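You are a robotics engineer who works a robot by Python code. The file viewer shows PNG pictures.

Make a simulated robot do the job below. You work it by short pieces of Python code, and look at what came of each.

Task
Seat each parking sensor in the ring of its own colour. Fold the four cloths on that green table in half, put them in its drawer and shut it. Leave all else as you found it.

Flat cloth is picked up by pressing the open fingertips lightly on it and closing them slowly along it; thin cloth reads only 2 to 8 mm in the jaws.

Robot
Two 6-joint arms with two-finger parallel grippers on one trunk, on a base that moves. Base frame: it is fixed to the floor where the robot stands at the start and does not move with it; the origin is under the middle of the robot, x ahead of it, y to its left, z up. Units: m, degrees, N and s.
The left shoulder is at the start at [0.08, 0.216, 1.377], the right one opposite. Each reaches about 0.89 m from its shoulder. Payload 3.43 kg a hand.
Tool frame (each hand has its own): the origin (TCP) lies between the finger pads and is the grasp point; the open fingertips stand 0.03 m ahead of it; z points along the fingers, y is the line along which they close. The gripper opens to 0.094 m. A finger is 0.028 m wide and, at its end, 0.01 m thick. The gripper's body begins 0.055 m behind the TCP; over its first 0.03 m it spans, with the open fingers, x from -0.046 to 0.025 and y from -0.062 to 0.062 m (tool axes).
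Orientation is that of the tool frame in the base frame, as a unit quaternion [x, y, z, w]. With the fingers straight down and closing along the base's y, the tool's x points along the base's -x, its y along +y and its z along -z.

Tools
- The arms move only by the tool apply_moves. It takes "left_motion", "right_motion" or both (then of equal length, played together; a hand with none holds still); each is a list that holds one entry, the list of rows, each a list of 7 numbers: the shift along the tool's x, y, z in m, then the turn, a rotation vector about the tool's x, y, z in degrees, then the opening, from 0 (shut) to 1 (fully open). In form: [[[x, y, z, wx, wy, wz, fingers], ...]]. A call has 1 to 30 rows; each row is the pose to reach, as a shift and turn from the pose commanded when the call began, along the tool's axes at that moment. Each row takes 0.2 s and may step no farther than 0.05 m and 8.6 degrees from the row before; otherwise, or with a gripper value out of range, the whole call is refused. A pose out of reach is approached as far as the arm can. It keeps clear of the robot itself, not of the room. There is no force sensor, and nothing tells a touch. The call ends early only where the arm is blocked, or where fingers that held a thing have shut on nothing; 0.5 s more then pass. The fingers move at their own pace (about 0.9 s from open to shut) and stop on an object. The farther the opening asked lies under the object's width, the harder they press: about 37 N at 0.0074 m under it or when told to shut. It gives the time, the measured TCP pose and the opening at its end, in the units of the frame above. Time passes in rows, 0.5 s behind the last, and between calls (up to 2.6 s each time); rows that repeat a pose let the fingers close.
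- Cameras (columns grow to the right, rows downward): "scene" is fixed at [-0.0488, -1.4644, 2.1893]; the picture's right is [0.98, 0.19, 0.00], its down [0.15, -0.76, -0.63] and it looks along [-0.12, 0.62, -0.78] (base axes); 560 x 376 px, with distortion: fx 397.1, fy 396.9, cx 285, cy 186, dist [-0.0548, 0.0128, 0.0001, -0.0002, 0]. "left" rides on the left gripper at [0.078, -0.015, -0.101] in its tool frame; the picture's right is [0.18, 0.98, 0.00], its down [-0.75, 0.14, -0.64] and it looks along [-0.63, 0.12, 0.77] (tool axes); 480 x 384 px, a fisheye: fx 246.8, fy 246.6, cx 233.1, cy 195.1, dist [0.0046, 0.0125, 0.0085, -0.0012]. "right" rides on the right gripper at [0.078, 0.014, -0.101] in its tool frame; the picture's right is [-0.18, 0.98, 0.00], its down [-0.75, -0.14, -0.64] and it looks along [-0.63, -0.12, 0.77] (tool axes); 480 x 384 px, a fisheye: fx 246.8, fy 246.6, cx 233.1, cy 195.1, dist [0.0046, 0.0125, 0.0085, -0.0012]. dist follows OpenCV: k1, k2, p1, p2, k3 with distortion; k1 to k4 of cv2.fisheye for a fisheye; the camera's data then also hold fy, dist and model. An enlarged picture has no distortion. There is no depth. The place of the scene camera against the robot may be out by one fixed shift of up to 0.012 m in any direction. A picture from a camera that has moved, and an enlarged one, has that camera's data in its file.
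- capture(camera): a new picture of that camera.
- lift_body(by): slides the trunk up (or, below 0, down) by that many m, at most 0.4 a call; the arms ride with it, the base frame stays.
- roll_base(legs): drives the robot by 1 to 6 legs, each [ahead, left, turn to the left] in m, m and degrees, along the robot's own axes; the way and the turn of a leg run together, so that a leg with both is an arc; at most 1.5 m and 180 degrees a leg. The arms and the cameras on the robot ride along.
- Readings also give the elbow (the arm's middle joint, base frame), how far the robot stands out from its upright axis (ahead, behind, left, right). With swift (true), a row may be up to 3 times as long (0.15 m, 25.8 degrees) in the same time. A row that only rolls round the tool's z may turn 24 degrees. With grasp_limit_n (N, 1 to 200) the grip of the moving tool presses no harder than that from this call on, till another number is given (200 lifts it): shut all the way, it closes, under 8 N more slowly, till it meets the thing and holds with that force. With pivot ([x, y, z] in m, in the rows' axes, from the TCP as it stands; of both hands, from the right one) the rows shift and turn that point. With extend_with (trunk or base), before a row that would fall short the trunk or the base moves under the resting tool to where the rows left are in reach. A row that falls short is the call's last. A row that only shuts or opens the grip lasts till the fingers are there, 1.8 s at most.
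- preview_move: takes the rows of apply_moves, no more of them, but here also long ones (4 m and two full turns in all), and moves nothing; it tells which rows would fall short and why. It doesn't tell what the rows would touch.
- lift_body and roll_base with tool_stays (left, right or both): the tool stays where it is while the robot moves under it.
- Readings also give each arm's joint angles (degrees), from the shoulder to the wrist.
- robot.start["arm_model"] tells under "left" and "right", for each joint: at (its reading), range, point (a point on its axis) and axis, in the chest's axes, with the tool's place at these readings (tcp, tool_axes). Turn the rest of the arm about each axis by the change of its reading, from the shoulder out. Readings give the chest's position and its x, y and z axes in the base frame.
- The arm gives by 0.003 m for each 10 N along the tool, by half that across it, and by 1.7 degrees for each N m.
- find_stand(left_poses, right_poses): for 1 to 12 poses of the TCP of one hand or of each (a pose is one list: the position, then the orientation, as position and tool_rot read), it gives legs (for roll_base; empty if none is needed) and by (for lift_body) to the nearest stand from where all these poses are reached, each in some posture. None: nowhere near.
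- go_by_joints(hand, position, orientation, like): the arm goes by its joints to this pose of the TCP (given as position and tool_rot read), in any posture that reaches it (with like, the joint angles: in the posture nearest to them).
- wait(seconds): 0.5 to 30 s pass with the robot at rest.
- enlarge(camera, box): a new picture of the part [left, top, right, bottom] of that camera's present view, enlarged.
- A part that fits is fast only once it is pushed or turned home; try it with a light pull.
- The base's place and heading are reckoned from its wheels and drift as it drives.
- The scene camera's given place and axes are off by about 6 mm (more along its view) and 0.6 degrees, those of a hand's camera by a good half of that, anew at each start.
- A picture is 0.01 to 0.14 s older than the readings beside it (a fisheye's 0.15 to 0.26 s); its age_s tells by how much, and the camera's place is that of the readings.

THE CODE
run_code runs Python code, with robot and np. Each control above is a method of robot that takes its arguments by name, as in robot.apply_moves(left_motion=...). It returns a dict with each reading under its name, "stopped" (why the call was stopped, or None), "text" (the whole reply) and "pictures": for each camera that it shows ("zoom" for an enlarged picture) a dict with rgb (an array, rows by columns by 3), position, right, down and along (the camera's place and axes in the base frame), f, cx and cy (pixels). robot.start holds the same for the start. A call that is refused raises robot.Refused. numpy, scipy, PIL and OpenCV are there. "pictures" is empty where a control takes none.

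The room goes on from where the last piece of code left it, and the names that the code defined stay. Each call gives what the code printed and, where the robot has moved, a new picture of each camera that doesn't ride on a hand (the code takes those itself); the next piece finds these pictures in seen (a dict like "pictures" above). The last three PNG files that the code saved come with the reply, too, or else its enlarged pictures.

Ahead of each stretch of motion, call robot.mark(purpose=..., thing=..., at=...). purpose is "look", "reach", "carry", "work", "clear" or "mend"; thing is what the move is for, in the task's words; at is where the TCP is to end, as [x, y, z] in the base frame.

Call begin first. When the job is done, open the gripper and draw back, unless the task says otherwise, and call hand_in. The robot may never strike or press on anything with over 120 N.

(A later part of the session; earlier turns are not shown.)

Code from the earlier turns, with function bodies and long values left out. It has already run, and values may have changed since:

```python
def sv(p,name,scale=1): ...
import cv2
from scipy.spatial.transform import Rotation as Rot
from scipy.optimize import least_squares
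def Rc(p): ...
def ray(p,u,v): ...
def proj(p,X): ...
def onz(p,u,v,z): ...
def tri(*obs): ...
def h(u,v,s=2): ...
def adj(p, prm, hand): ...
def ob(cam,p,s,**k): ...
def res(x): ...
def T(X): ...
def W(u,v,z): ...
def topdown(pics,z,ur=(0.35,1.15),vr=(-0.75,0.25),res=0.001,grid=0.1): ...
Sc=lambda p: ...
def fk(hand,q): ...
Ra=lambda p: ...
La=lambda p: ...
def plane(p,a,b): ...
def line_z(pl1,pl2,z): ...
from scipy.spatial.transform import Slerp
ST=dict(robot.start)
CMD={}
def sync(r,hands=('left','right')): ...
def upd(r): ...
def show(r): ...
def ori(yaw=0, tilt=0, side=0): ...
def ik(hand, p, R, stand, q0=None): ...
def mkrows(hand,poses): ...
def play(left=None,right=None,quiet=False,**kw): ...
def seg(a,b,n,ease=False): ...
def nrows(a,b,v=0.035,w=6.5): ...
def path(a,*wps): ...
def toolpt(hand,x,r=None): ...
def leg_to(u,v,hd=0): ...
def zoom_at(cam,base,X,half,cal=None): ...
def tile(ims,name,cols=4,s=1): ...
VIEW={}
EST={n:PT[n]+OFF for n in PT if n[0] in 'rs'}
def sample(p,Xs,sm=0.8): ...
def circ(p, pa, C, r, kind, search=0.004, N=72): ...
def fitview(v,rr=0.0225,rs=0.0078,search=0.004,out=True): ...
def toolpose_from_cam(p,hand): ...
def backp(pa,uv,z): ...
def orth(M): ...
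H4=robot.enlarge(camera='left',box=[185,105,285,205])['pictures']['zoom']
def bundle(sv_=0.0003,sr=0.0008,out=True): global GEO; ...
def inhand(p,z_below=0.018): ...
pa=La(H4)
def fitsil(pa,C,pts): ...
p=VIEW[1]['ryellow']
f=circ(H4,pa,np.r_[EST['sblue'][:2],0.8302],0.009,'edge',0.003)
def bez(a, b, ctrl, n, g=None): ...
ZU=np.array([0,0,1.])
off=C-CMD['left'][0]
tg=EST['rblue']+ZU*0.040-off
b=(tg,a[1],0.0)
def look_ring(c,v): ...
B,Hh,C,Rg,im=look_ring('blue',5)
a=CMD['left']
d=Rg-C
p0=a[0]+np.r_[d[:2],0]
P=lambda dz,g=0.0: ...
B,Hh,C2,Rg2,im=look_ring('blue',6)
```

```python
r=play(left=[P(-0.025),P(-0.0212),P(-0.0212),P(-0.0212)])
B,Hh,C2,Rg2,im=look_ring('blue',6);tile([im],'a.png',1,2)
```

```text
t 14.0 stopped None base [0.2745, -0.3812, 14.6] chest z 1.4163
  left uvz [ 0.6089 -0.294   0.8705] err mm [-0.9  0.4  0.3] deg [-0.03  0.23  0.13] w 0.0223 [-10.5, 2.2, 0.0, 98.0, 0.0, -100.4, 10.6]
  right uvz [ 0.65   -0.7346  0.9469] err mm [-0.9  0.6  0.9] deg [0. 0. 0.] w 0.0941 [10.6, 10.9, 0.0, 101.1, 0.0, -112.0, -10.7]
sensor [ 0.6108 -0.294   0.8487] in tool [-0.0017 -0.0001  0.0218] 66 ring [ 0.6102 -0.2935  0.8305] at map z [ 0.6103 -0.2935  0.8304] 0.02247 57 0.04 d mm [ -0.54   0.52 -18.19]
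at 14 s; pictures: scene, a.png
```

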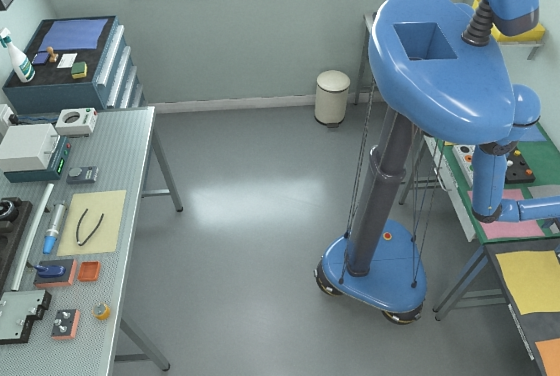

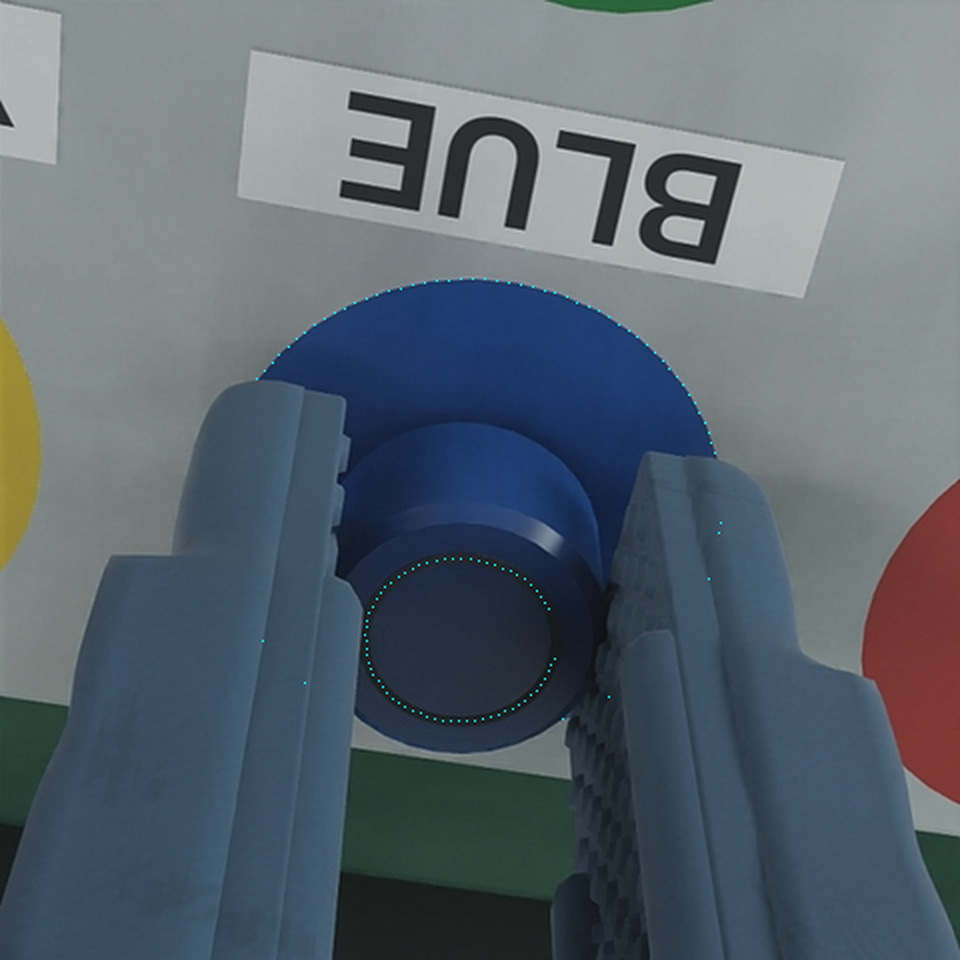

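```python
p0=p0+np.r_[(Rg2-C2)[:2]*0.7,0]
r=play(left=[P(-0.012),P(-0.002),P(-0.002),P(-0.009),P(-0.017),P(-0.024),P(-0.030),P(-0.034),P(-0.0365),P(-0.0365),P(-0.0365)])
B,Hh,C2,Rg2,im=look_ring('blue',6);tile([im],'a.png',1,2)
```

```text
t 16.3 stopped None base [0.2743, -0.3811, 14.7] chest z 1.4165
  left uvz [ 0.6089 -0.2931  0.8668] err mm [-0.4  1.  11.9] deg [-0.07 -0.36  0.13] w 0.0226 [-10.3, 2.1, 0.0, 97.2, -0.1, -99.1, 10.5]
  right uvz [ 0.648  -0.7346  0.9471] err mm [-2.8  0.6  1.1] deg [ 0.02 -0.11  0.  ] w 0.0941 [10.6, 10.9, 0.0, 101.0, 0.0, -111.8, -10.7]
sensor [ 0.611  -0.293   0.8458] in tool [-0.0017 -0.0001  0.0211] 67 ring [ 0.6106 -0.2934  0.8305] at map z [ 0.6107 -0.2934  0.8304] 0.02247 73 0.068 d mm [ -0.32  -0.41 -15.3 ]
at 16 s; pictures: scene, a.png
```

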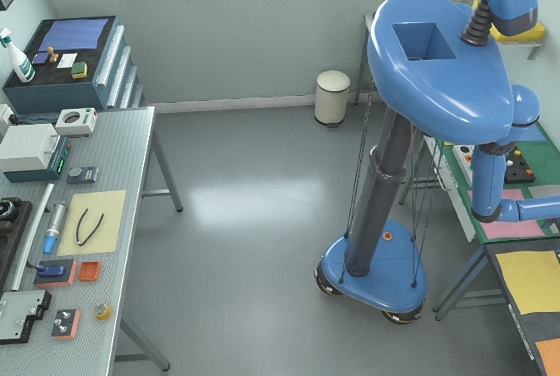

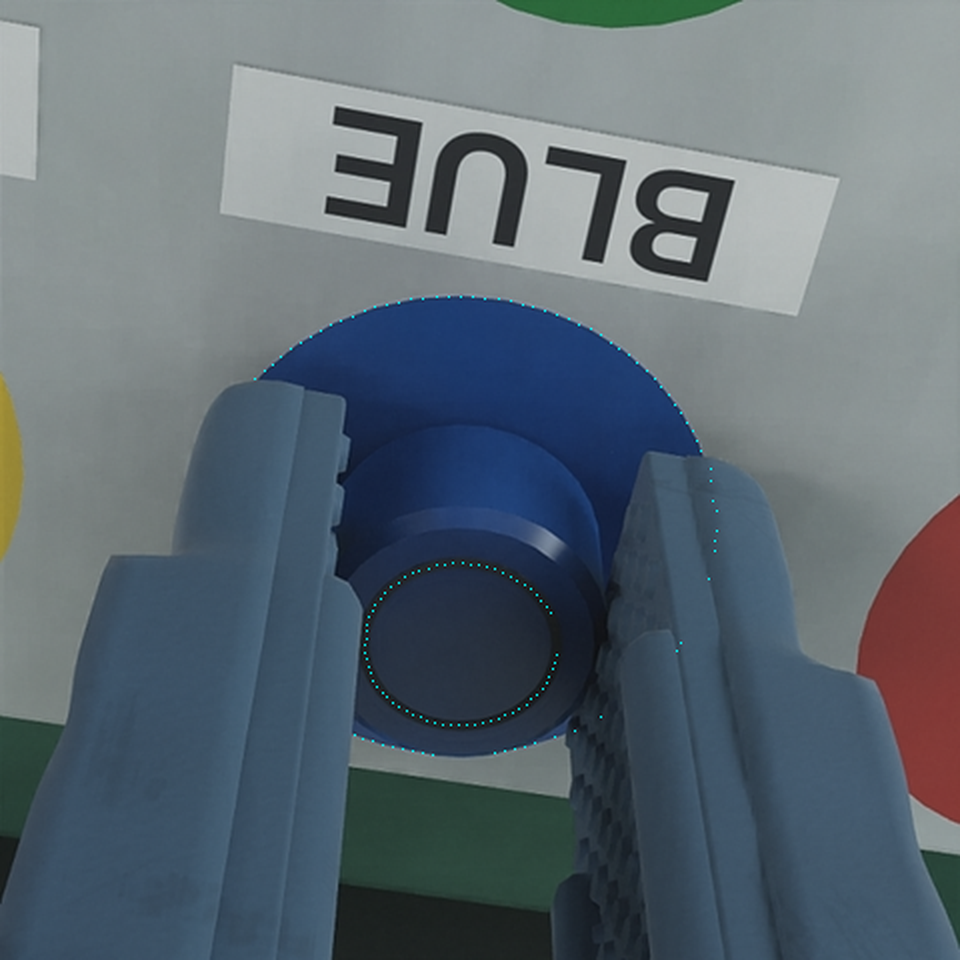

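```python
r=play(left=[P(-0.029),P(-0.024),P(-0.022),P(-0.022),P(-0.022)])
B,Hh,C2,Rg2,im=look_ring('blue',6);tile([im],'a.png',1,2)
# depth of the holes from the floor circle
p=VIEW[5]['rgreen'];sv(p,'b.png',2)
```

```text
t 17.4 stopped None base [0.2744, -0.3812, 14.6] chest z 1.4163
  left uvz [ 0.6088 -0.2928  0.8697] err mm [-0.6  1.2  0.3] deg [-0.03  0.23  0.13] w 0.0223 [-10.3, 2.1, 0.0, 98.0, 0.0, -100.3, 10.4]
  right uvz [ 0.6503 -0.7345  0.947 ] err mm [-0.5  0.7  1. ] deg [0. 0. 0.] w 0.0941 [10.6, 10.9, 0.0, 101.1, 0.0, -112.0, -10.7]
sensor [ 0.6108 -0.2928  0.8482] in tool [-0.002  -0.      0.0215] 70 ring [ 0.6105 -0.2934  0.8312] at map z [ 0.611  -0.2933  0.8304] 0.02258 59 0.058 d mm [ -0.29  -0.57 -17.03]
at 17 s; pictures: scene, a.png, b.png
```

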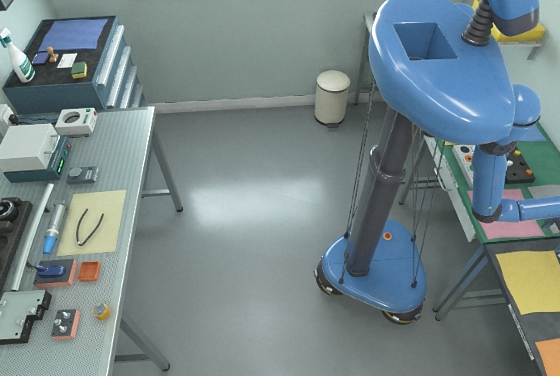

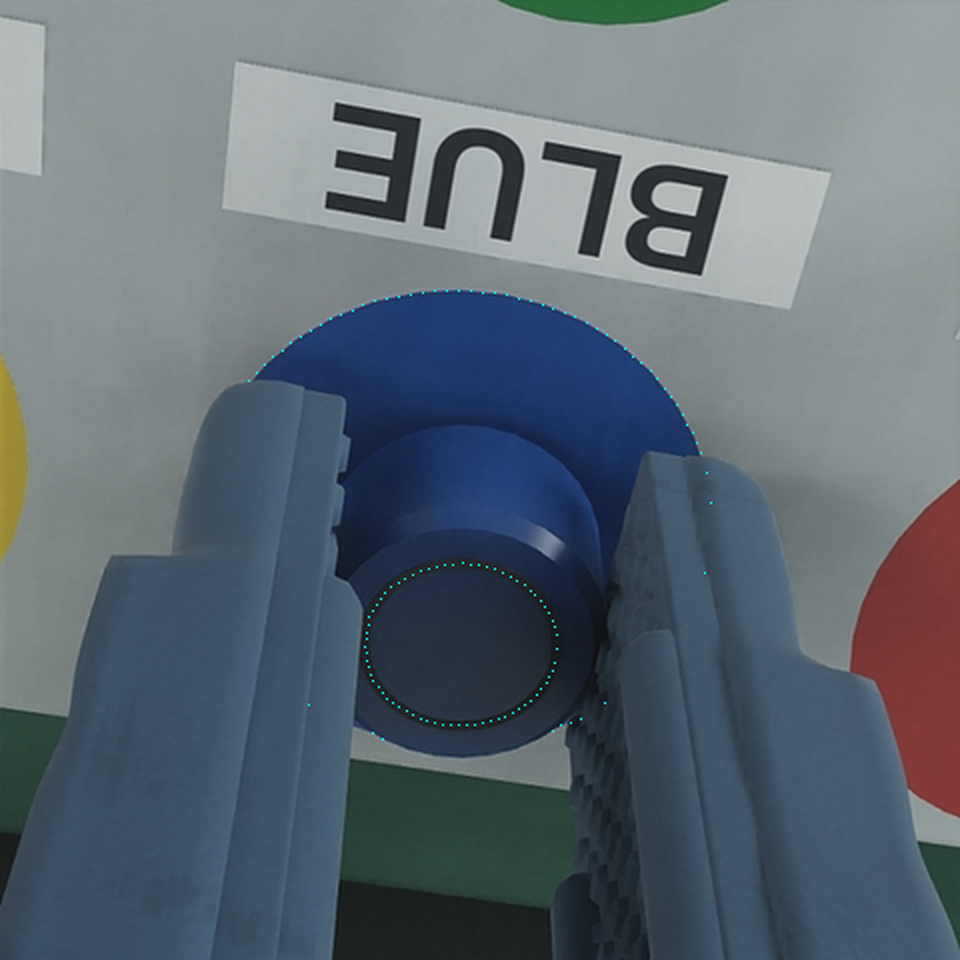

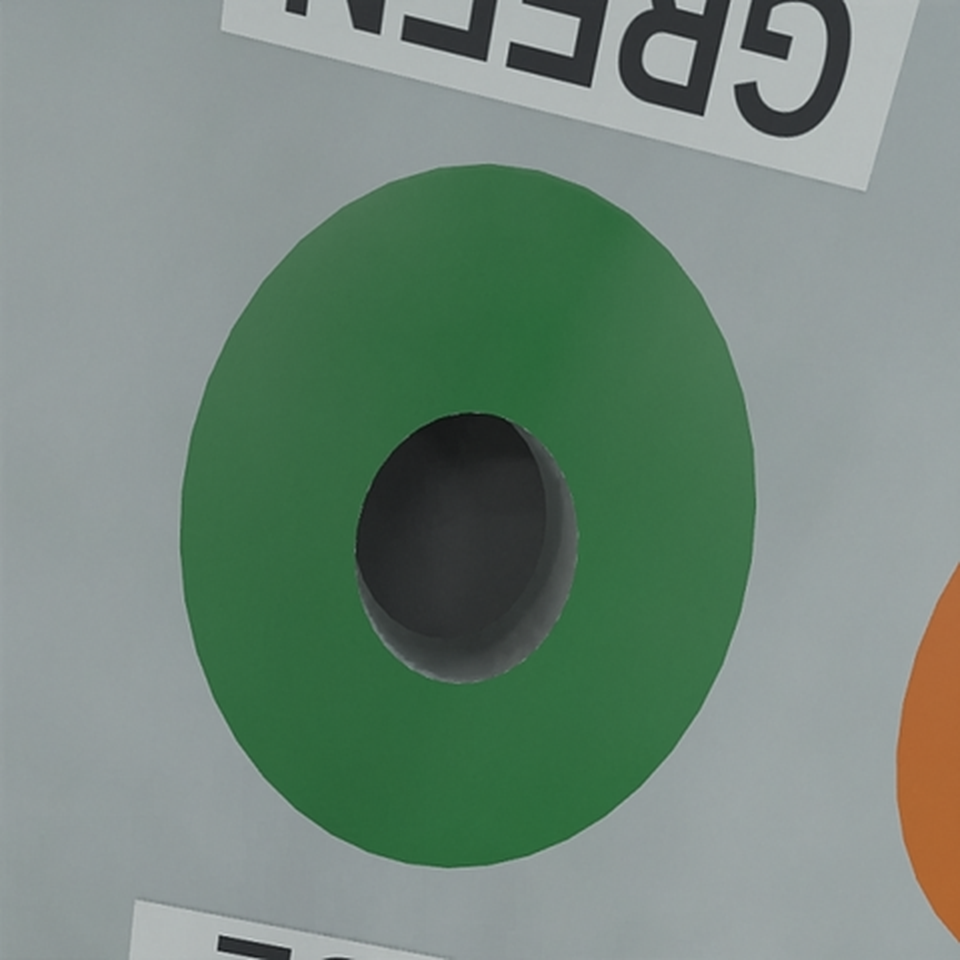

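```python
def rounded(pts,rad):
    pts=[np.array(p,float) for p in pts];out=[pts[0]]
    for i in range(1,len(pts)-1):
        A,Bp,Cp=pts[i-1],pts[i],pts[i+1];rr=rad[i-1] if np.ndim(rad) else rad
        r1=min(rr,np.linalg.norm(A-Bp)*(1 if i==1 else .5));r2=min(rr,np.linalg.norm(Cp-Bp)*(1 if i==len(pts)-2 else .5))
        s=Bp+(A-Bp)/np.linalg.norm(A-Bp)*r1;e=Bp+(Cp-Bp)/np.linalg.norm(Cp-Bp)*r2
        for t in np.linspace(0,1,12): out.append((1-t)**2*s+2*t*(1-t)*Bp+t*t*e)
    out.append(pts[-1]);return np.array(out)
def along(a,b,via,rad=0.02,v=0.028,n=None,e=0.7,g=None,rt=None):
    Q=rounded([a[0]]+list(via)+[b[0]],rad);s=np.r_[0,np.cumsum(np.linalg.norm(np.diff(Q,axis=0),axis=1))]
    n=n or max(2,int(np.ceil(s[-1]/v)));sl=Slerp([0,1],Rot.concatenate([a[1],b[1]]));out=[]
    for i in range(1,n+1):
        t=i/n;t=(1-e)*t+e*(3*t*t-2*t**3)
        out.append((np.array([np.interp(t*s[-1],s,Q[:,k]) for k in range(3)]),sl(float(np.clip(rt(t) if rt else t,0,1))),float(g(t)) if g else a[2]+(b[2]-a[2])*t))
    return out
ERR=W(-0.0007,0.0007,0.0003);ZG=0.864;RO=ori();GO=0.48
EST['sblack']=(EST['sorange']+EST['syellow'])/2
fl=lambda p:[float(x) for x in p]
def release_and_reach(c):
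    a=CMD['left'];seat=np.r_[a[0][:2],ST['left_position'][2]-0.0003] if False else a[0]
    robot.mark(purpose='clear',thing='parking sensor',at=fl(seat+ZU*0.03))
    play(left=[(seat,RO,GO)],quiet=True)
    tg=np.r_[EST['s'+c][:2],ZG]-ERR
    robot.mark(purpose='reach',thing=c+' parking sensor',at=fl(tg))
    a=CMD['left'];b=(tg,RO,GO)
    return play(left=along(a,b,[np.r_[a[0][:2],0.898],np.r_[tg[:2],0.898]],0.02))
r=play(left=[P(-0.0245),P(-0.027),P(-0.027),P(-0.0245)])
r=release_and_reach('white')
B=robot.capture(camera='left')['pictures']['left'];sv(B,'b.png',2)
```

```text
t 18.4 stopped None base [0.2744, -0.3812, 14.6] chest z 1.4163
  left uvz [ 0.6086 -0.2938  0.867 ] err mm [-0.7  0.2  0.1] deg [-0.02  0.11  0.13] w 0.0223 [-10.5, 2.0, 0.0, 97.7, 0.0, -99.7, 10.6]
  right uvz [ 0.6503 -0.7344  0.9465] err mm [-0.6  0.8  0.5] deg [0. 0. 0.] w 0.0941 [10.6, 10.9, 0.0, 101.0, 0.0, -111.9, -10.7]
t 21.1 stopped None base [0.2744, -0.3812, 14.7] chest z 1.4164
  left uvz [ 0.7207 -0.2833  0.8637] err mm [-0.2  0.9  0. ] deg [-0.02  0.11  0.13] w 0.0454 [-6.7, 20.1, 0.0, 73.0, 0.0, -93.2, 6.8]
  right uvz [ 0.6501 -0.7345  0.9466] err mm [-0.7  0.7  0.6] deg [0. 0. 0.] w 0.0941 [10.6, 10.9, 0.0, 101.0, 0.0, -111.9, -10.7]
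at 21 s; pictures: scene, b.png
```

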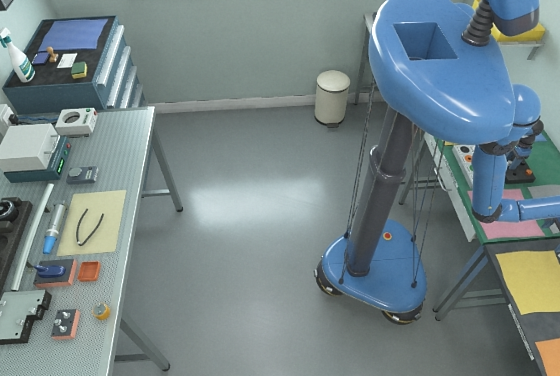

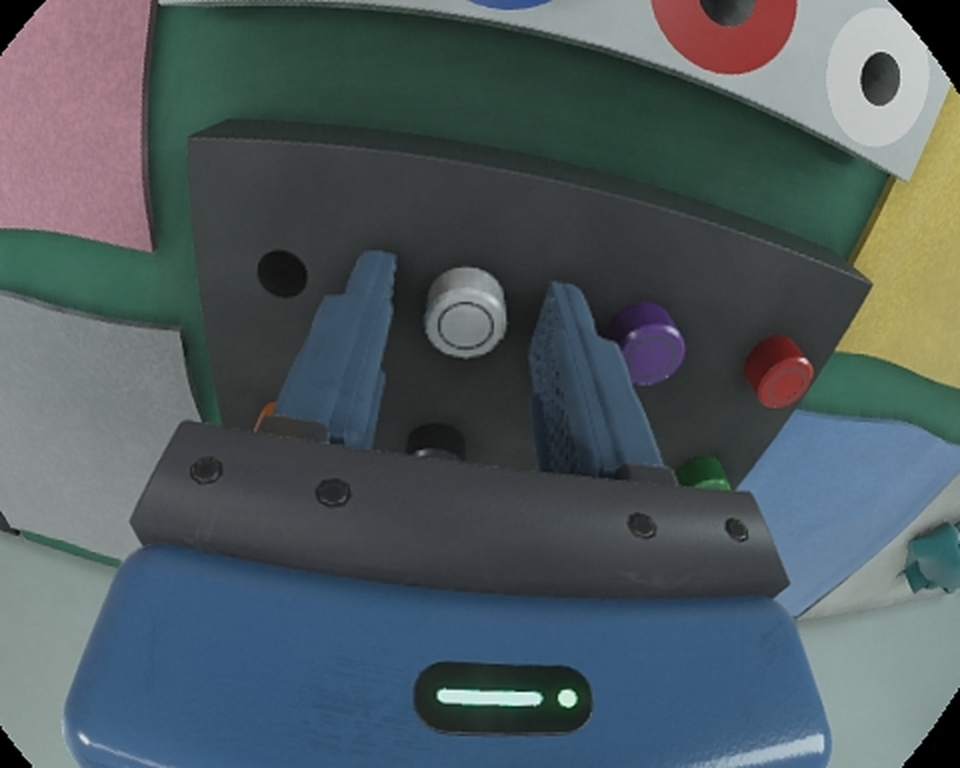

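```python
def grip_and_carry(c):
    a=CMD['left'];g=(a[0],RO,0.0)
    r=play(left=[g],quiet=True);w=r['left_gripper_width'];print('width',w)
    assert 0.019<w<0.026
    tg=np.r_[EST['r'+c][:2],ZG+0.024]-ERR
    robot.mark(purpose='carry',thing=c+' parking sensor',at=fl(tg-ZU*0.024))
    b=(tg,RO,0.0)
    r=play(left=along(g,b,[np.r_[a[0][:2],ZG+0.05],np.r_[tg[:2],ZG+0.05]],[0.022,0.024])+[b])
    return measure(c)
def measure(c):
    Hh=robot.enlarge(camera='left',box=[175,85,295,205])['pictures']['zoom']
    C,Ct,f=inhand(Hh,0.018);pa=La(Hh);fr=circ(Hh,pa,EST['r'+c],GEO[2],'edge',0.002,N=144)
    print(c,'sensor',T(C),'in tool',Ct,f['n'],round(f['rms'],3),'ring',T(fr['C']),'map',T(EST['r'+c]),round(fr['r'],5),fr['n'],round(fr['rms'],3),'d mm',np.round(T(fr['C']-C)*1000,2))
    im=Hh['rgb'].copy()
    for q in list(fr['uv'])+list(f['uv']): cv2.circle(im,(int(round(q[0])),int(round(q[1]))),0,(0,255,255),-1)
    return fr['C']-C,im,f,fr
d,im,f,fr=grip_and_carry('white');tile([im],'a.png',1,2)
```

```text
width 0.0223
t 24.4 stopped None base [0.2744, -0.3812, 14.6] chest z 1.4164
  left uvz [ 0.6098 -0.1732  0.8873] err mm [-0.7  1.  -0.4] deg [-0.02  0.11  0.24] w 0.0223 [8.4, 2.0, 0.0, 101.3, 0.0, -103.4, -8.3]
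  right uvz [ 0.6505 -0.7346  0.9465] err mm [-0.4  0.6  0.5] deg [0. 0. 0.] w 0.0941 [10.6, 10.9, 0.0, 101.0, 0.0, -111.9, -10.7]
white sensor [ 0.6099 -0.1733  0.8694] in tool [-0.     -0.0001  0.0179] 72 0.025 ring [ 0.6081 -0.1734  0.8304] map [ 0.6098 -0.1736  0.8304] 0.02198 80 0.044 d mm [ -1.83  -0.01 -39.  ]
at 24 s; pictures: scene, a.png
```

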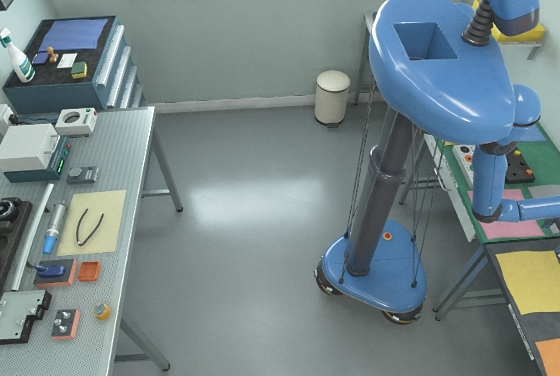

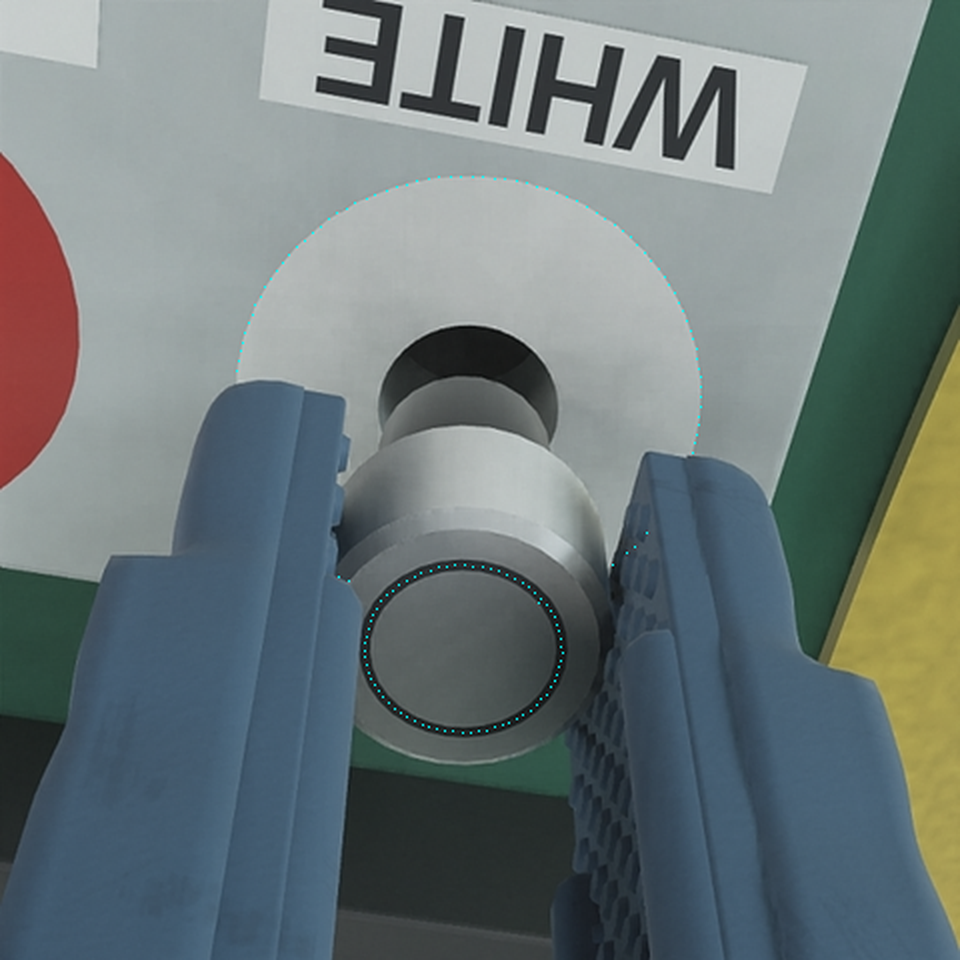

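```python
def measure(c):
    Hh=robot.enlarge(camera='left',box=[175,85,295,205])['pictures']['zoom']
    C,Ct,f=inhand(Hh,0.018);pa=La(Hh);fr=circ(Hh,pa,EST['r'+c],GEO[2],'edge',0.0025,N=144)
    Rg=pa['position']+(fr['C']-pa['position'])*GEO[2]/fr['r']
    print(c,'sensor',T(C),'in tool',Ct,f['n'],round(f['rms'],3),'ring',T(Rg),'map',T(EST['r'+c]),round(fr['r'],5),fr['n'],round(fr['rms'],3),'d mm',np.round(T(Rg-C)*1000,2),'by map',np.round(T(EST['r'+c]-C)*1000,2))
    im=Hh['rgb'].copy()
    for q in list(fr['uv'])+list(f['uv']): cv2.circle(im,(int(round(q[0])),int(round(q[1]))),0,(0,255,255),-1)
    return Rg-C,EST['r'+c]-C,im
def seat(c,d,press=0.005):
    a=CMD['left'];p0=np.r_[(a[0]+d)[:2],ZG-0.0004]
    robot.mark(purpose='work',thing=c+' parking sensor',at=fl(p0))
    Pp=lambda dz:(p0+ZU*dz,RO,0.0)
    r=play(left=[Pp(0.019),Pp(0.011),Pp(0.003),Pp(-press*0.6),Pp(-press),Pp(-press)])
    return Pp,r
d,dm,im=measure('white')
Pp,r=seat('white',(d+dm)/2,0.007)
d,dm,im=measure('white')
r=play(left=[Pp(-0.002),Pp(0.0006),Pp(0.0012),Pp(0.0012),Pp(0.0012)])
d,dm,im2=measure('white');tile([im,im2],'a.png',2,1.5)
```

```text
white sensor [ 0.6099 -0.1733  0.8694] in tool [-0.     -0.0001  0.0179] 72 0.026 ring [ 0.6097 -0.173   0.8269] map [ 0.6098 -0.1736  0.8304] 0.02197 81 0.05 d mm [ -0.21   0.3  -42.49] by map [ -0.17  -0.24 -38.99]
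t 25.7 stopped None base [0.2743, -0.3812, 14.7] chest z 1.4167
  left uvz [ 0.6094 -0.1731  0.8641] err mm [-0.9  1.1  7.5] deg [-0.11 -0.02  0.13] w 0.0223 [8.4, 1.9, 0.0, 96.9, -0.1, -99.0, -8.3]
  right uvz [ 0.6486 -0.7351  0.947 ] err mm [-2.3  0.1  1. ] deg [-0.1  -0.13  0.  ] w 0.0941 [10.6, 10.9, 0.0, 101.0, 0.0, -111.8, -10.7]
white sensor [ 0.6095 -0.1732  0.8463] in tool [ 0.0001 -0.0001  0.0177] 72 0.026 ring [ 0.6105 -0.1733  0.8287] map [ 0.6098 -0.1736  0.8304] 0.02218 68 0.094 d mm [  0.96  -0.16 -17.57] by map [  0.25  -0.4  -15.9 ]
t 26.8 stopped None base [0.2745, -0.3812, 14.6] chest z 1.4163
  left uvz [ 0.6098 -0.1738  0.8649] err mm [-0.5  0.5  0.1] deg [-0.02  0.11  0.24] w 0.0223 [8.3, 1.8, 0.0, 97.5, 0.0, -99.4, -8.2]
  right uvz [ 0.6503 -0.7345  0.9468] err mm [-0.5  0.7  0.8] deg [0. 0. 0.] w 0.0941 [10.6, 10.9, 0.0, 101.1, 0.0, -112.0, -10.7]
white sensor [ 0.6098 -0.1739  0.8471] in tool [ 0.     -0.0001  0.0178] 72 0.026 ring [ 0.61   -0.1732  0.8302] map [ 0.6098 -0.1736  0.8304] 0.02242 59 0.071 d mm [  0.16   0.68 -16.93] by map [ -0.06   0.3  -16.7 ]
at 27 s; pictures: scene, a.png
```

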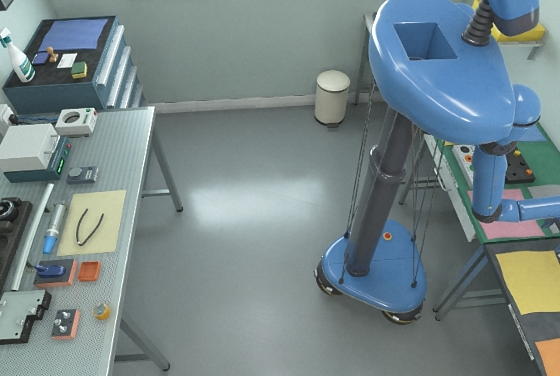

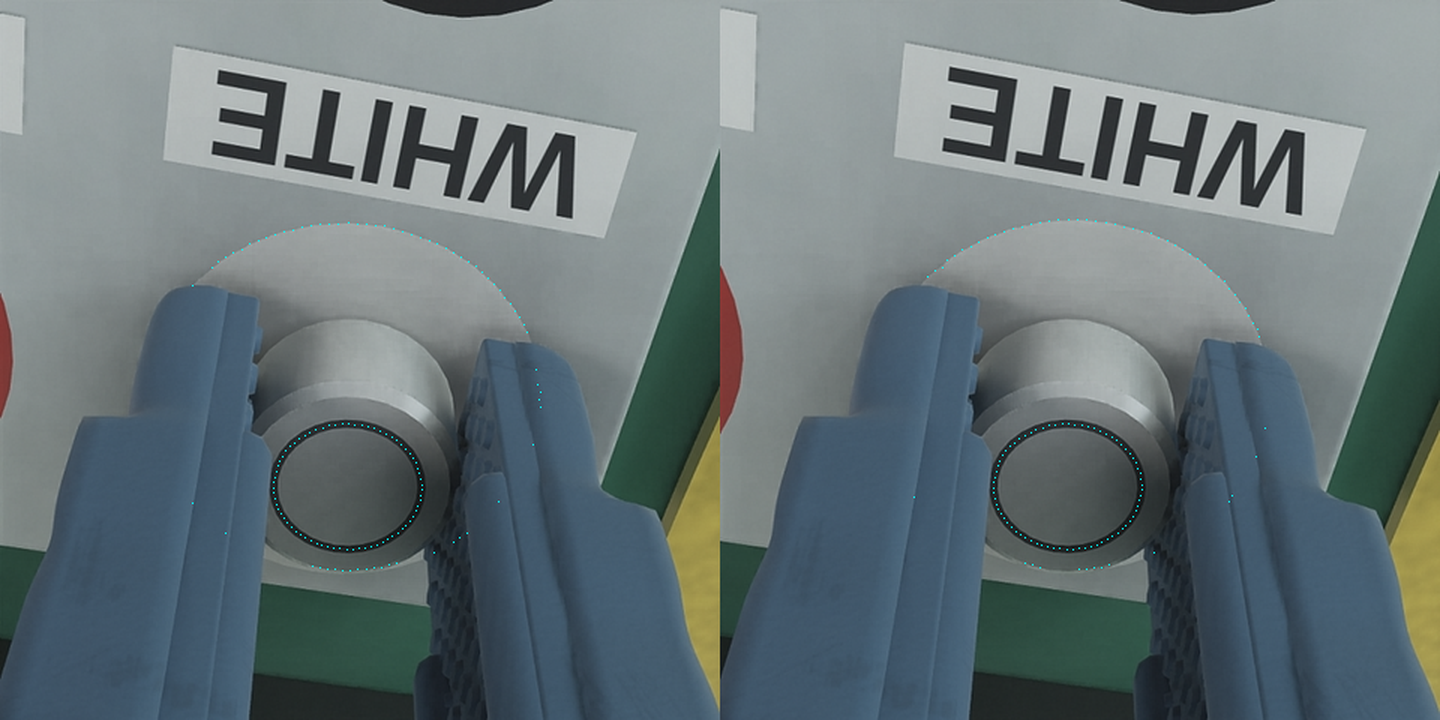

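```python
def release_and_reach(c):
    a=CMD['left'];seatp=np.r_[a[0][:2],ZG-0.0005]
    robot.mark(purpose='clear',thing='parking sensor',at=fl(seatp+ZU*0.03))
    play(left=[(seatp,RO,0.0),(seatp,RO,GO)],quiet=True)
    tg=np.r_[EST['s'+c][:2],ZG]-ERR
    robot.mark(purpose='reach',thing=c+' parking sensor',at=fl(tg))
    a=CMD['left'];b=(tg,RO,GO)
    return play(left=along(a,b,[np.r_[a[0][:2],0.898],np.r_[tg[:2],0.898]],0.02),quiet=True)
def do_sensor(c):
    r=release_and_reach(c);assert not r['stopped']
    B=robot.capture(camera='left')['pictures']['left']
    d,dm,im=grip_and_carry(c)
    dd=(d+dm)/2
    assert np.linalg.norm((d-dm)[:2])<0.0012 and np.linalg.norm(dd[:2])<0.003,'offset unsure'
    Pp,r=seat(c,dd,0.005)
    d,dm,im2=measure(c)
    assert abs(dm[2]+0.0159)<0.001,'not seated'
    return [cv2.resize(B['rgb'][:,48:432],(480,480)),im,im2]
play(left=[Pp(-0.003),Pp(-0.003)],quiet=True)
ims=do_sensor('red');tile(ims,'a.png',3)
```

```text
width 0.0223
t 32.8 stopped None base [0.2744, -0.3812, 14.7] chest z 1.4164
  left uvz [ 0.6101 -0.2331  0.8873] err mm [-0.8  1.2 -0.4] deg [-0.13  0.1   0.13] w 0.0223 [-1.0, 1.5, 0.0, 101.9, -0.1, -103.4, 1.1]
  right uvz [ 0.6505 -0.7344  0.9466] err mm [-0.4  0.8  0.6] deg [0. 0. 0.] w 0.0941 [10.6, 10.9, 0.0, 101.0, 0.0, -111.9, -10.7]
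red sensor [ 0.6107 -0.2331  0.87  ] in tool [-0.0005 -0.0001  0.0173] 66 0.029 ring [ 0.6101 -0.2334  0.8266] map [ 0.6102 -0.2336  0.8304] 0.02193 81 0.037 d mm [ -0.61  -0.3  -43.35] by map [ -0.48  -0.47 -39.57]
t 34.1 stopped None base [0.2744, -0.3812, 14.7] chest z 1.4166
  left uvz [ 0.6092 -0.2339  0.8632] err mm [-1.2  0.7  4.6] deg [-0.1  -0.13  0.13] w 0.0223 [-1.1, 1.2, 0.0, 97.7, -0.1, -98.9, 1.2]
  right uvz [ 0.6492 -0.7348  0.947 ] err mm [-1.6  0.4  1. ] deg [ 0.02 -0.11  0.  ] w 0.0941 [10.6, 10.9, 0.0, 101.0, 0.0, -111.9, -10.7]
red sensor [ 0.6097 -0.2339  0.846 ] in tool [-0.0004 -0.0001  0.0171] 66 0.031 ring [ 0.6102 -0.2335  0.8304] map [ 0.6102 -0.2336  0.8304] 0.02244 69 0.034 d mm [  0.53   0.44 -15.65] by map [  0.57   0.34 -15.58]
at 34 s; pictures: scene, a.png
```

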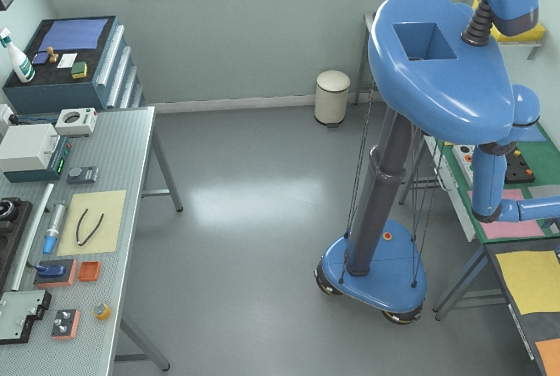

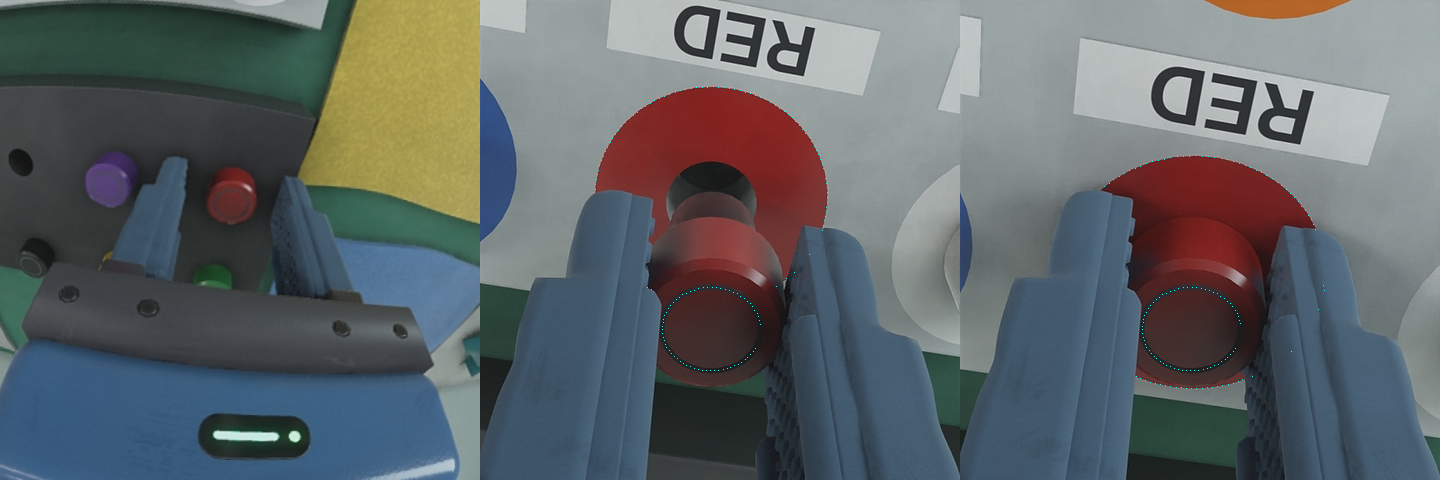

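```python
def do_sensor(c):
    r=release_and_reach(c);assert not r['stopped']
    B=robot.capture(camera='left')['pictures']['left'];BASES[c]=B
    d,dm,im=grip_and_carry(c)
    dd=(d+dm)/2
    IMS.extend([cv2.resize(B['rgb'][:,48:432],(480,480)),im])
    assert np.linalg.norm((d-dm)[:2])<0.0012 and np.linalg.norm(dd[:2])<0.003,'offset unsure'
    Pp,r=seat(c,dd*0.7,0.005)
    d,dm,im2=measure(c);IMS.append(im2)
    assert abs(dm[2]+0.0159)<0.0012,'not seated'
IMS=[];BASES={}
try:
    do_sensor('green');do_sensor('orange')
finally: tile(IMS,'a.png',3)
```

```text
width 0.0223
t 41.1 stopped None base [0.2744, -0.3812, 14.7] chest z 1.4164
  left uvz [ 0.5448 -0.2945  0.8877] err mm [-0.7  0.2  0. ] deg [-0.13  0.1   0.13] w 0.0223 [-12.9, -7.5, 0.0, 111.4, -0.1, -104.1, 13.0]
  right uvz [ 0.6504 -0.7345  0.9465] err mm [-0.4  0.7  0.5] deg [0. 0. 0.] w 0.0941 [10.6, 10.9, 0.0, 101.0, 0.0, -111.9, -10.7]
green sensor [ 0.5451 -0.2946  0.8705] in tool [-0.0002 -0.0001  0.0173] 57 0.038 ring [ 0.5454 -0.2941  0.8291] map [ 0.5448 -0.294   0.8304] 0.02227 75 0.037 d mm [  0.21   0.43 -41.39] by map [ -0.33   0.55 -40.04]
t 42.4 stopped None base [0.2744, -0.3812, 14.7] chest z 1.4166
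  left uvz [ 0.5443 -0.2936  0.8633] err mm [-1.2  0.7  4.7] deg [-0.11 -0.02  0.13] w 0.0223 [-12.7, -7.8, 0.0, 107.2, -0.1, -99.5, 12.8]
  right uvz [ 0.6494 -0.7346  0.947 ] err mm [-1.5  0.6  1. ] deg [ 0.02 -0.11  0.  ] w 0.0941 [10.6, 10.9, 0.0, 101.0, 0.0, -111.9, -10.7]
green sensor [ 0.5444 -0.2937  0.8462] in tool [-0.0001 -0.0001  0.0171] 56 0.036 ring [ 0.5447 -0.2939  0.83  ] map [ 0.5448 -0.294   0.8304] 0.02238 60 0.065 d mm [  0.27  -0.23 -16.2 ] by map [  0.36  -0.37 -15.77]
width 0.0223
t 49.9 stopped None base [0.2744, -0.3812, 14.7] chest z 1.4164
  left uvz [ 0.5443 -0.2338  0.8879] err mm [-0.7  1.   0.2] deg [-0.13  0.1   0.13] w 0.0223 [-1.5, -8.8, 0.0, 112.7, -0.1, -104.0, 1.6]
  right uvz [ 0.6502 -0.7345  0.9466] err mm [-0.6  0.7  0.6] deg [0. 0. 0.] w 0.0941 [10.6, 10.9, 0.0, 101.0, 0.0, -111.9, -10.7]
orange sensor [ 0.5447 -0.2338  0.8701] in tool [-0.0003 -0.0001  0.0179] 72 0.03 ring [ 0.5443 -0.2341  0.8299] map [ 0.5443 -0.2341  0.8304] 0.02238 78 0.034 d mm [ -0.46  -0.24 -40.12] by map [ -0.42  -0.31 -39.63]
t 51.1 stopped None base [0.2743, -0.3812, 14.7] chest z 1.4166
  left uvz [ 0.5438 -0.2347  0.864 ] err mm [-0.9  0.3  5.4] deg [-0.23 -0.03  0.13] w 0.0223 [-1.6, -9.0, 0.0, 108.4, -0.2, -99.5, 1.7]
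  right uvz [ 0.649  -0.7348  0.947 ] err mm [-1.9  0.4  1. ] deg [ 0.02 -0.11  0.  ] w 0.0941 [10.6, 10.9, 0.0, 101.0, 0.0, -111.8, -10.7]
orange sensor [ 0.5443 -0.2347  0.8462] in tool [-0.0003 -0.0001  0.0178] 72 0.029 ring [ 0.5442 -0.2339  0.8305] map [ 0.5443 -0.2341  0.8304] 0.02246 62 0.058 d mm [ -0.03   0.74 -15.7 ] by map [  0.03   0.53 -15.74]
at 51 s; pictures: scene, a.png
```

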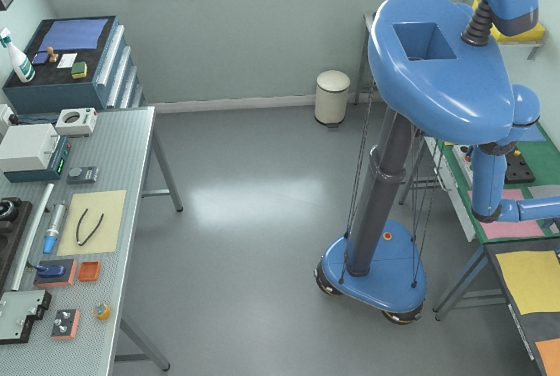

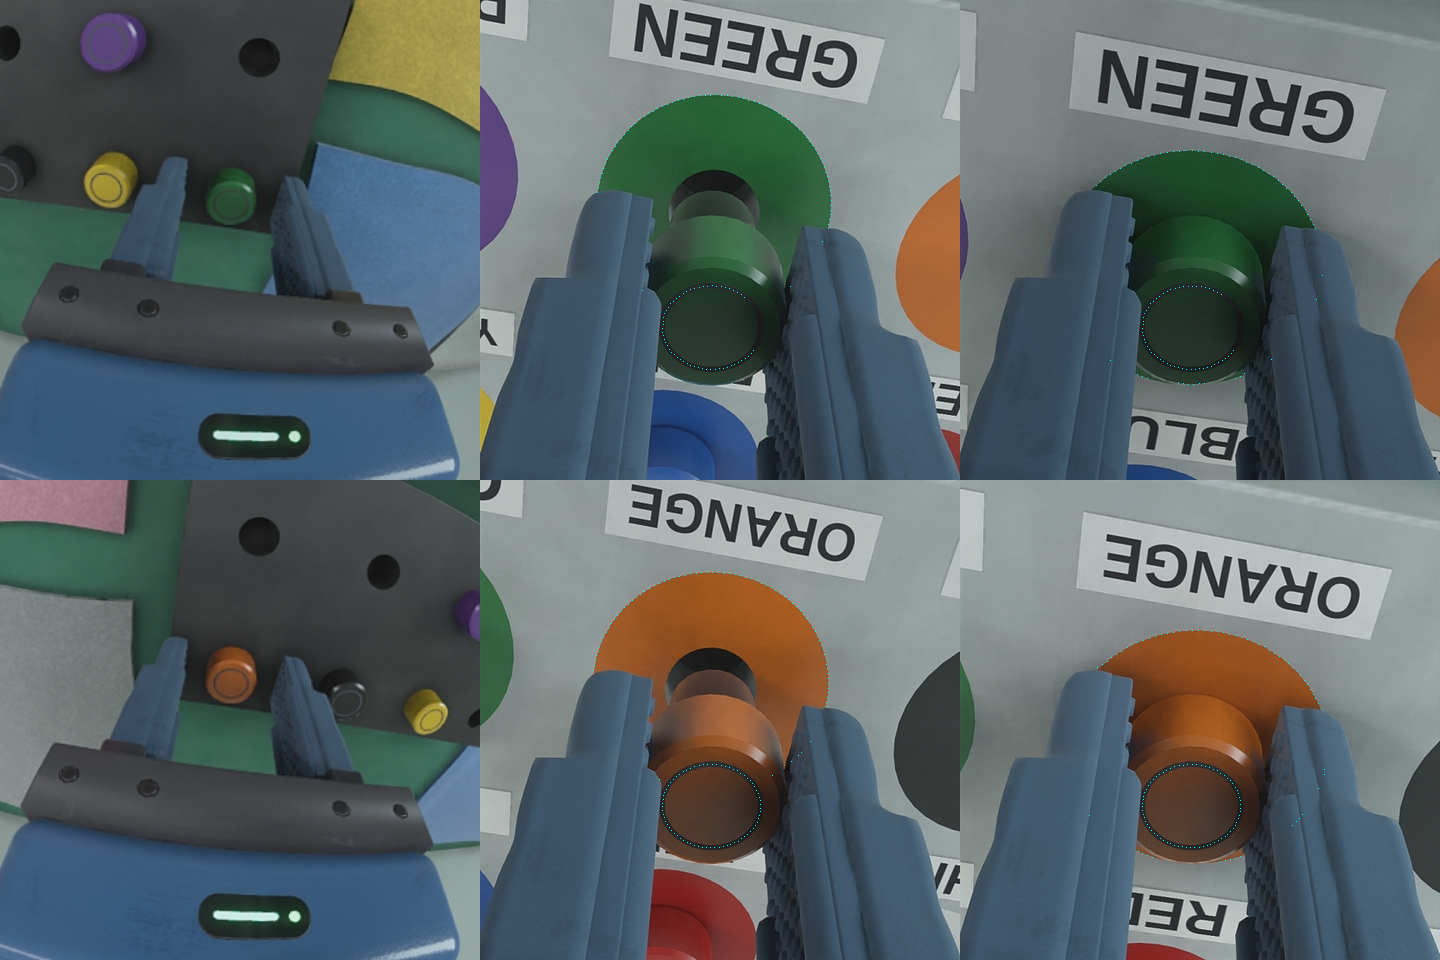

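```python
def do_sensor(c):
    r=release_and_reach(c);assert not r['stopped']
    B=robot.capture(camera='left')['pictures']['left'];BASES[c]=B
    d,dm,im=grip_and_carry(c)
    dd=(d+dm)/2
    IMS.extend([cv2.resize(B['rgb'][:,48:432],(480,480)),im])
    assert np.linalg.norm((d-dm)[:2])<0.0012 and np.linalg.norm(dd[:2])<0.003,'offset unsure'
    Pp,r=seat(c,dd*(0.7 if np.linalg.norm(dd[:2])>0.0005 else 0),0.005)
    d,dm,im2=measure(c);IMS.append(im2)
    assert abs(dm[2]+0.0159)<0.0012,'not seated'
IMS=[]
try:
    do_sensor('black');do_sensor('purple');do_sensor('yellow')
finally: tile(IMS,'a.png',3,0.9)
```

```text
width 0.0223
t 58.7 stopped None base [0.2744, -0.3812, 14.7] chest z 1.4164
  left uvz [ 0.5441 -0.1744  0.8874] err mm [-0.5  0.5 -0.3] deg [0.   0.   0.13] w 0.0223 [9.9, -8.2, 0.0, 112.1, 0.0, -103.9, -9.8]
  right uvz [ 0.6504 -0.7344  0.9465] err mm [-0.5  0.8  0.5] deg [0. 0. 0.] w 0.0941 [10.6, 10.9, 0.0, 101.0, 0.0, -111.9, -10.7]
black sensor [ 0.5442 -0.1745  0.8697] in tool [-0.     -0.0001  0.0177] 42 0.031 ring [ 0.5445 -0.1737  0.8295] map [ 0.5438 -0.1742  0.8304] 0.02233 77 0.049 d mm [  0.27   0.73 -40.18] by map [ -0.39   0.24 -39.27]
t 59.9 stopped None base [0.2743, -0.3812, 14.7] chest z 1.4166
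  left uvz [ 0.5436 -0.1744  0.8642] err mm [-0.9  0.5  5.6] deg [-0.11 -0.02  0.13] w 0.0223 [9.9, -8.4, 0.0, 107.9, -0.1, -99.5, -9.8]
  right uvz [ 0.6491 -0.735   0.9469] err mm [-1.7  0.2  0.9] deg [ 0.02 -0.11  0.  ] w 0.0941 [10.6, 10.9, 0.0, 101.0, 0.0, -111.8, -10.7]
black sensor [ 0.5438 -0.1743  0.8465] in tool [-0.0001 -0.0001  0.0178] 36 0.025 ring [ 0.5439 -0.1739  0.8303] map [ 0.5438 -0.1742  0.8304] 0.02243 63 0.06 d mm [  0.12   0.44 -16.19] by map [  0.06   0.1  -16.05]
width 0.0226
t 66.2 stopped None base [0.2744, -0.3812, 14.7] chest z 1.4164
  left uvz [ 0.5453 -0.3541  0.8872] err mm [-0.7  0.5 -0.5] deg [0.11 0.02 0.13] w 0.0223 [-23.0, -4.6, 0.0, 108.4, 0.1, -103.8, 23.2]
  right uvz [ 0.6504 -0.7345  0.9466] err mm [-0.4  0.7  0.6] deg [0. 0. 0.] w 0.0941 [10.6, 10.9, 0.0, 101.0, 0.0, -111.9, -10.7]
purple sensor [ 0.5459 -0.3542  0.8696] in tool [-0.0005 -0.0001  0.0176] 62 0.045 ring [ 0.5453 -0.354   0.828 ] map [ 0.5453 -0.3539  0.8304] 0.02212 74 0.036 d mm [ -0.52   0.11 -41.6 ] by map [ -0.58   0.23 -39.17]
t 67.5 stopped None base [0.2744, -0.3812, 14.7] chest z 1.4166
  left uvz [ 0.5449 -0.3543  0.8633] err mm [-0.7  0.2  4.7] deg [ 0.13 -0.1   0.13] w 0.0223 [-23.0, -4.8, 0.0, 104.2, 0.1, -99.4, 23.2]
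  right uvz [ 0.6493 -0.7345  0.947 ] err mm [-1.6  0.7  1. ] deg [ 0.02 -0.11  0.  ] w 0.0941 [10.6, 10.9, 0.0, 101.0, 0.0, -111.9, -10.7]
purple sensor [ 0.5455 -0.3545  0.8458] in tool [-0.0005 -0.0001  0.0175] 63 0.048 ring [ 0.5449 -0.354   0.8305] map [ 0.5453 -0.3539  0.8304] 0.02246 65 0.062 d mm [ -0.55   0.51 -15.37] by map [ -0.16   0.61 -15.4 ]
width 0.0223
t 74.8 stopped None base [0.2744, -0.3812, 14.7] chest z 1.4164
  left uvz [ 0.6107 -0.3534  0.8874] err mm [-1.2  0.7 -0.3] deg [0.1  0.13 0.13] w 0.0223 [-19.1, 5.0, 0.0, 97.7, 0.1, -102.8, 19.2]
  right uvz [ 0.6502 -0.7345  0.9466] err mm [-0.6  0.7  0.6] deg [0. 0. 0.] w 0.0941 [10.6, 10.9, 0.0, 101.0, 0.0, -111.9, -10.7]
yellow sensor [ 0.6111 -0.3534  0.8695] in tool [-0.0004 -0.0001  0.018 ] 72 0.038 ring [ 0.6109 -0.3534  0.8294] map [ 0.6112 -0.3534  0.8304] 0.02231 74 0.035 d mm [ -0.26   0.08 -40.08] by map [  0.04   0.05 -39.05]
t 76.1 stopped None base [0.2743, -0.3811, 14.7] chest z 1.4166
  left uvz [ 0.6113 -0.3536  0.8638] err mm [-0.6  0.5  5.2] deg [ 0.13 -0.1   0.13] w 0.0223 [-19.0, 5.0, 0.0, 93.4, 0.1, -98.3, 19.2]
  right uvz [ 0.6491 -0.7344  0.9472] err mm [-1.8  0.8  1.2] deg [ 0.02 -0.11  0.  ] w 0.0941 [10.6, 10.9, 0.0, 101.0, 0.0, -111.9, -10.7]
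yellow sensor [ 0.6115 -0.3537  0.8462] in tool [-0.0003 -0.0001  0.0178] 72 0.032 ring [ 0.6109 -0.3534  0.8305] map [ 0.6112 -0.3534  0.8304] 0.02246 60 0.059 d mm [ -0.63   0.24 -15.68] by map [ -0.35   0.27 -15.75]
at 76 s; pictures: scene, a.png
```

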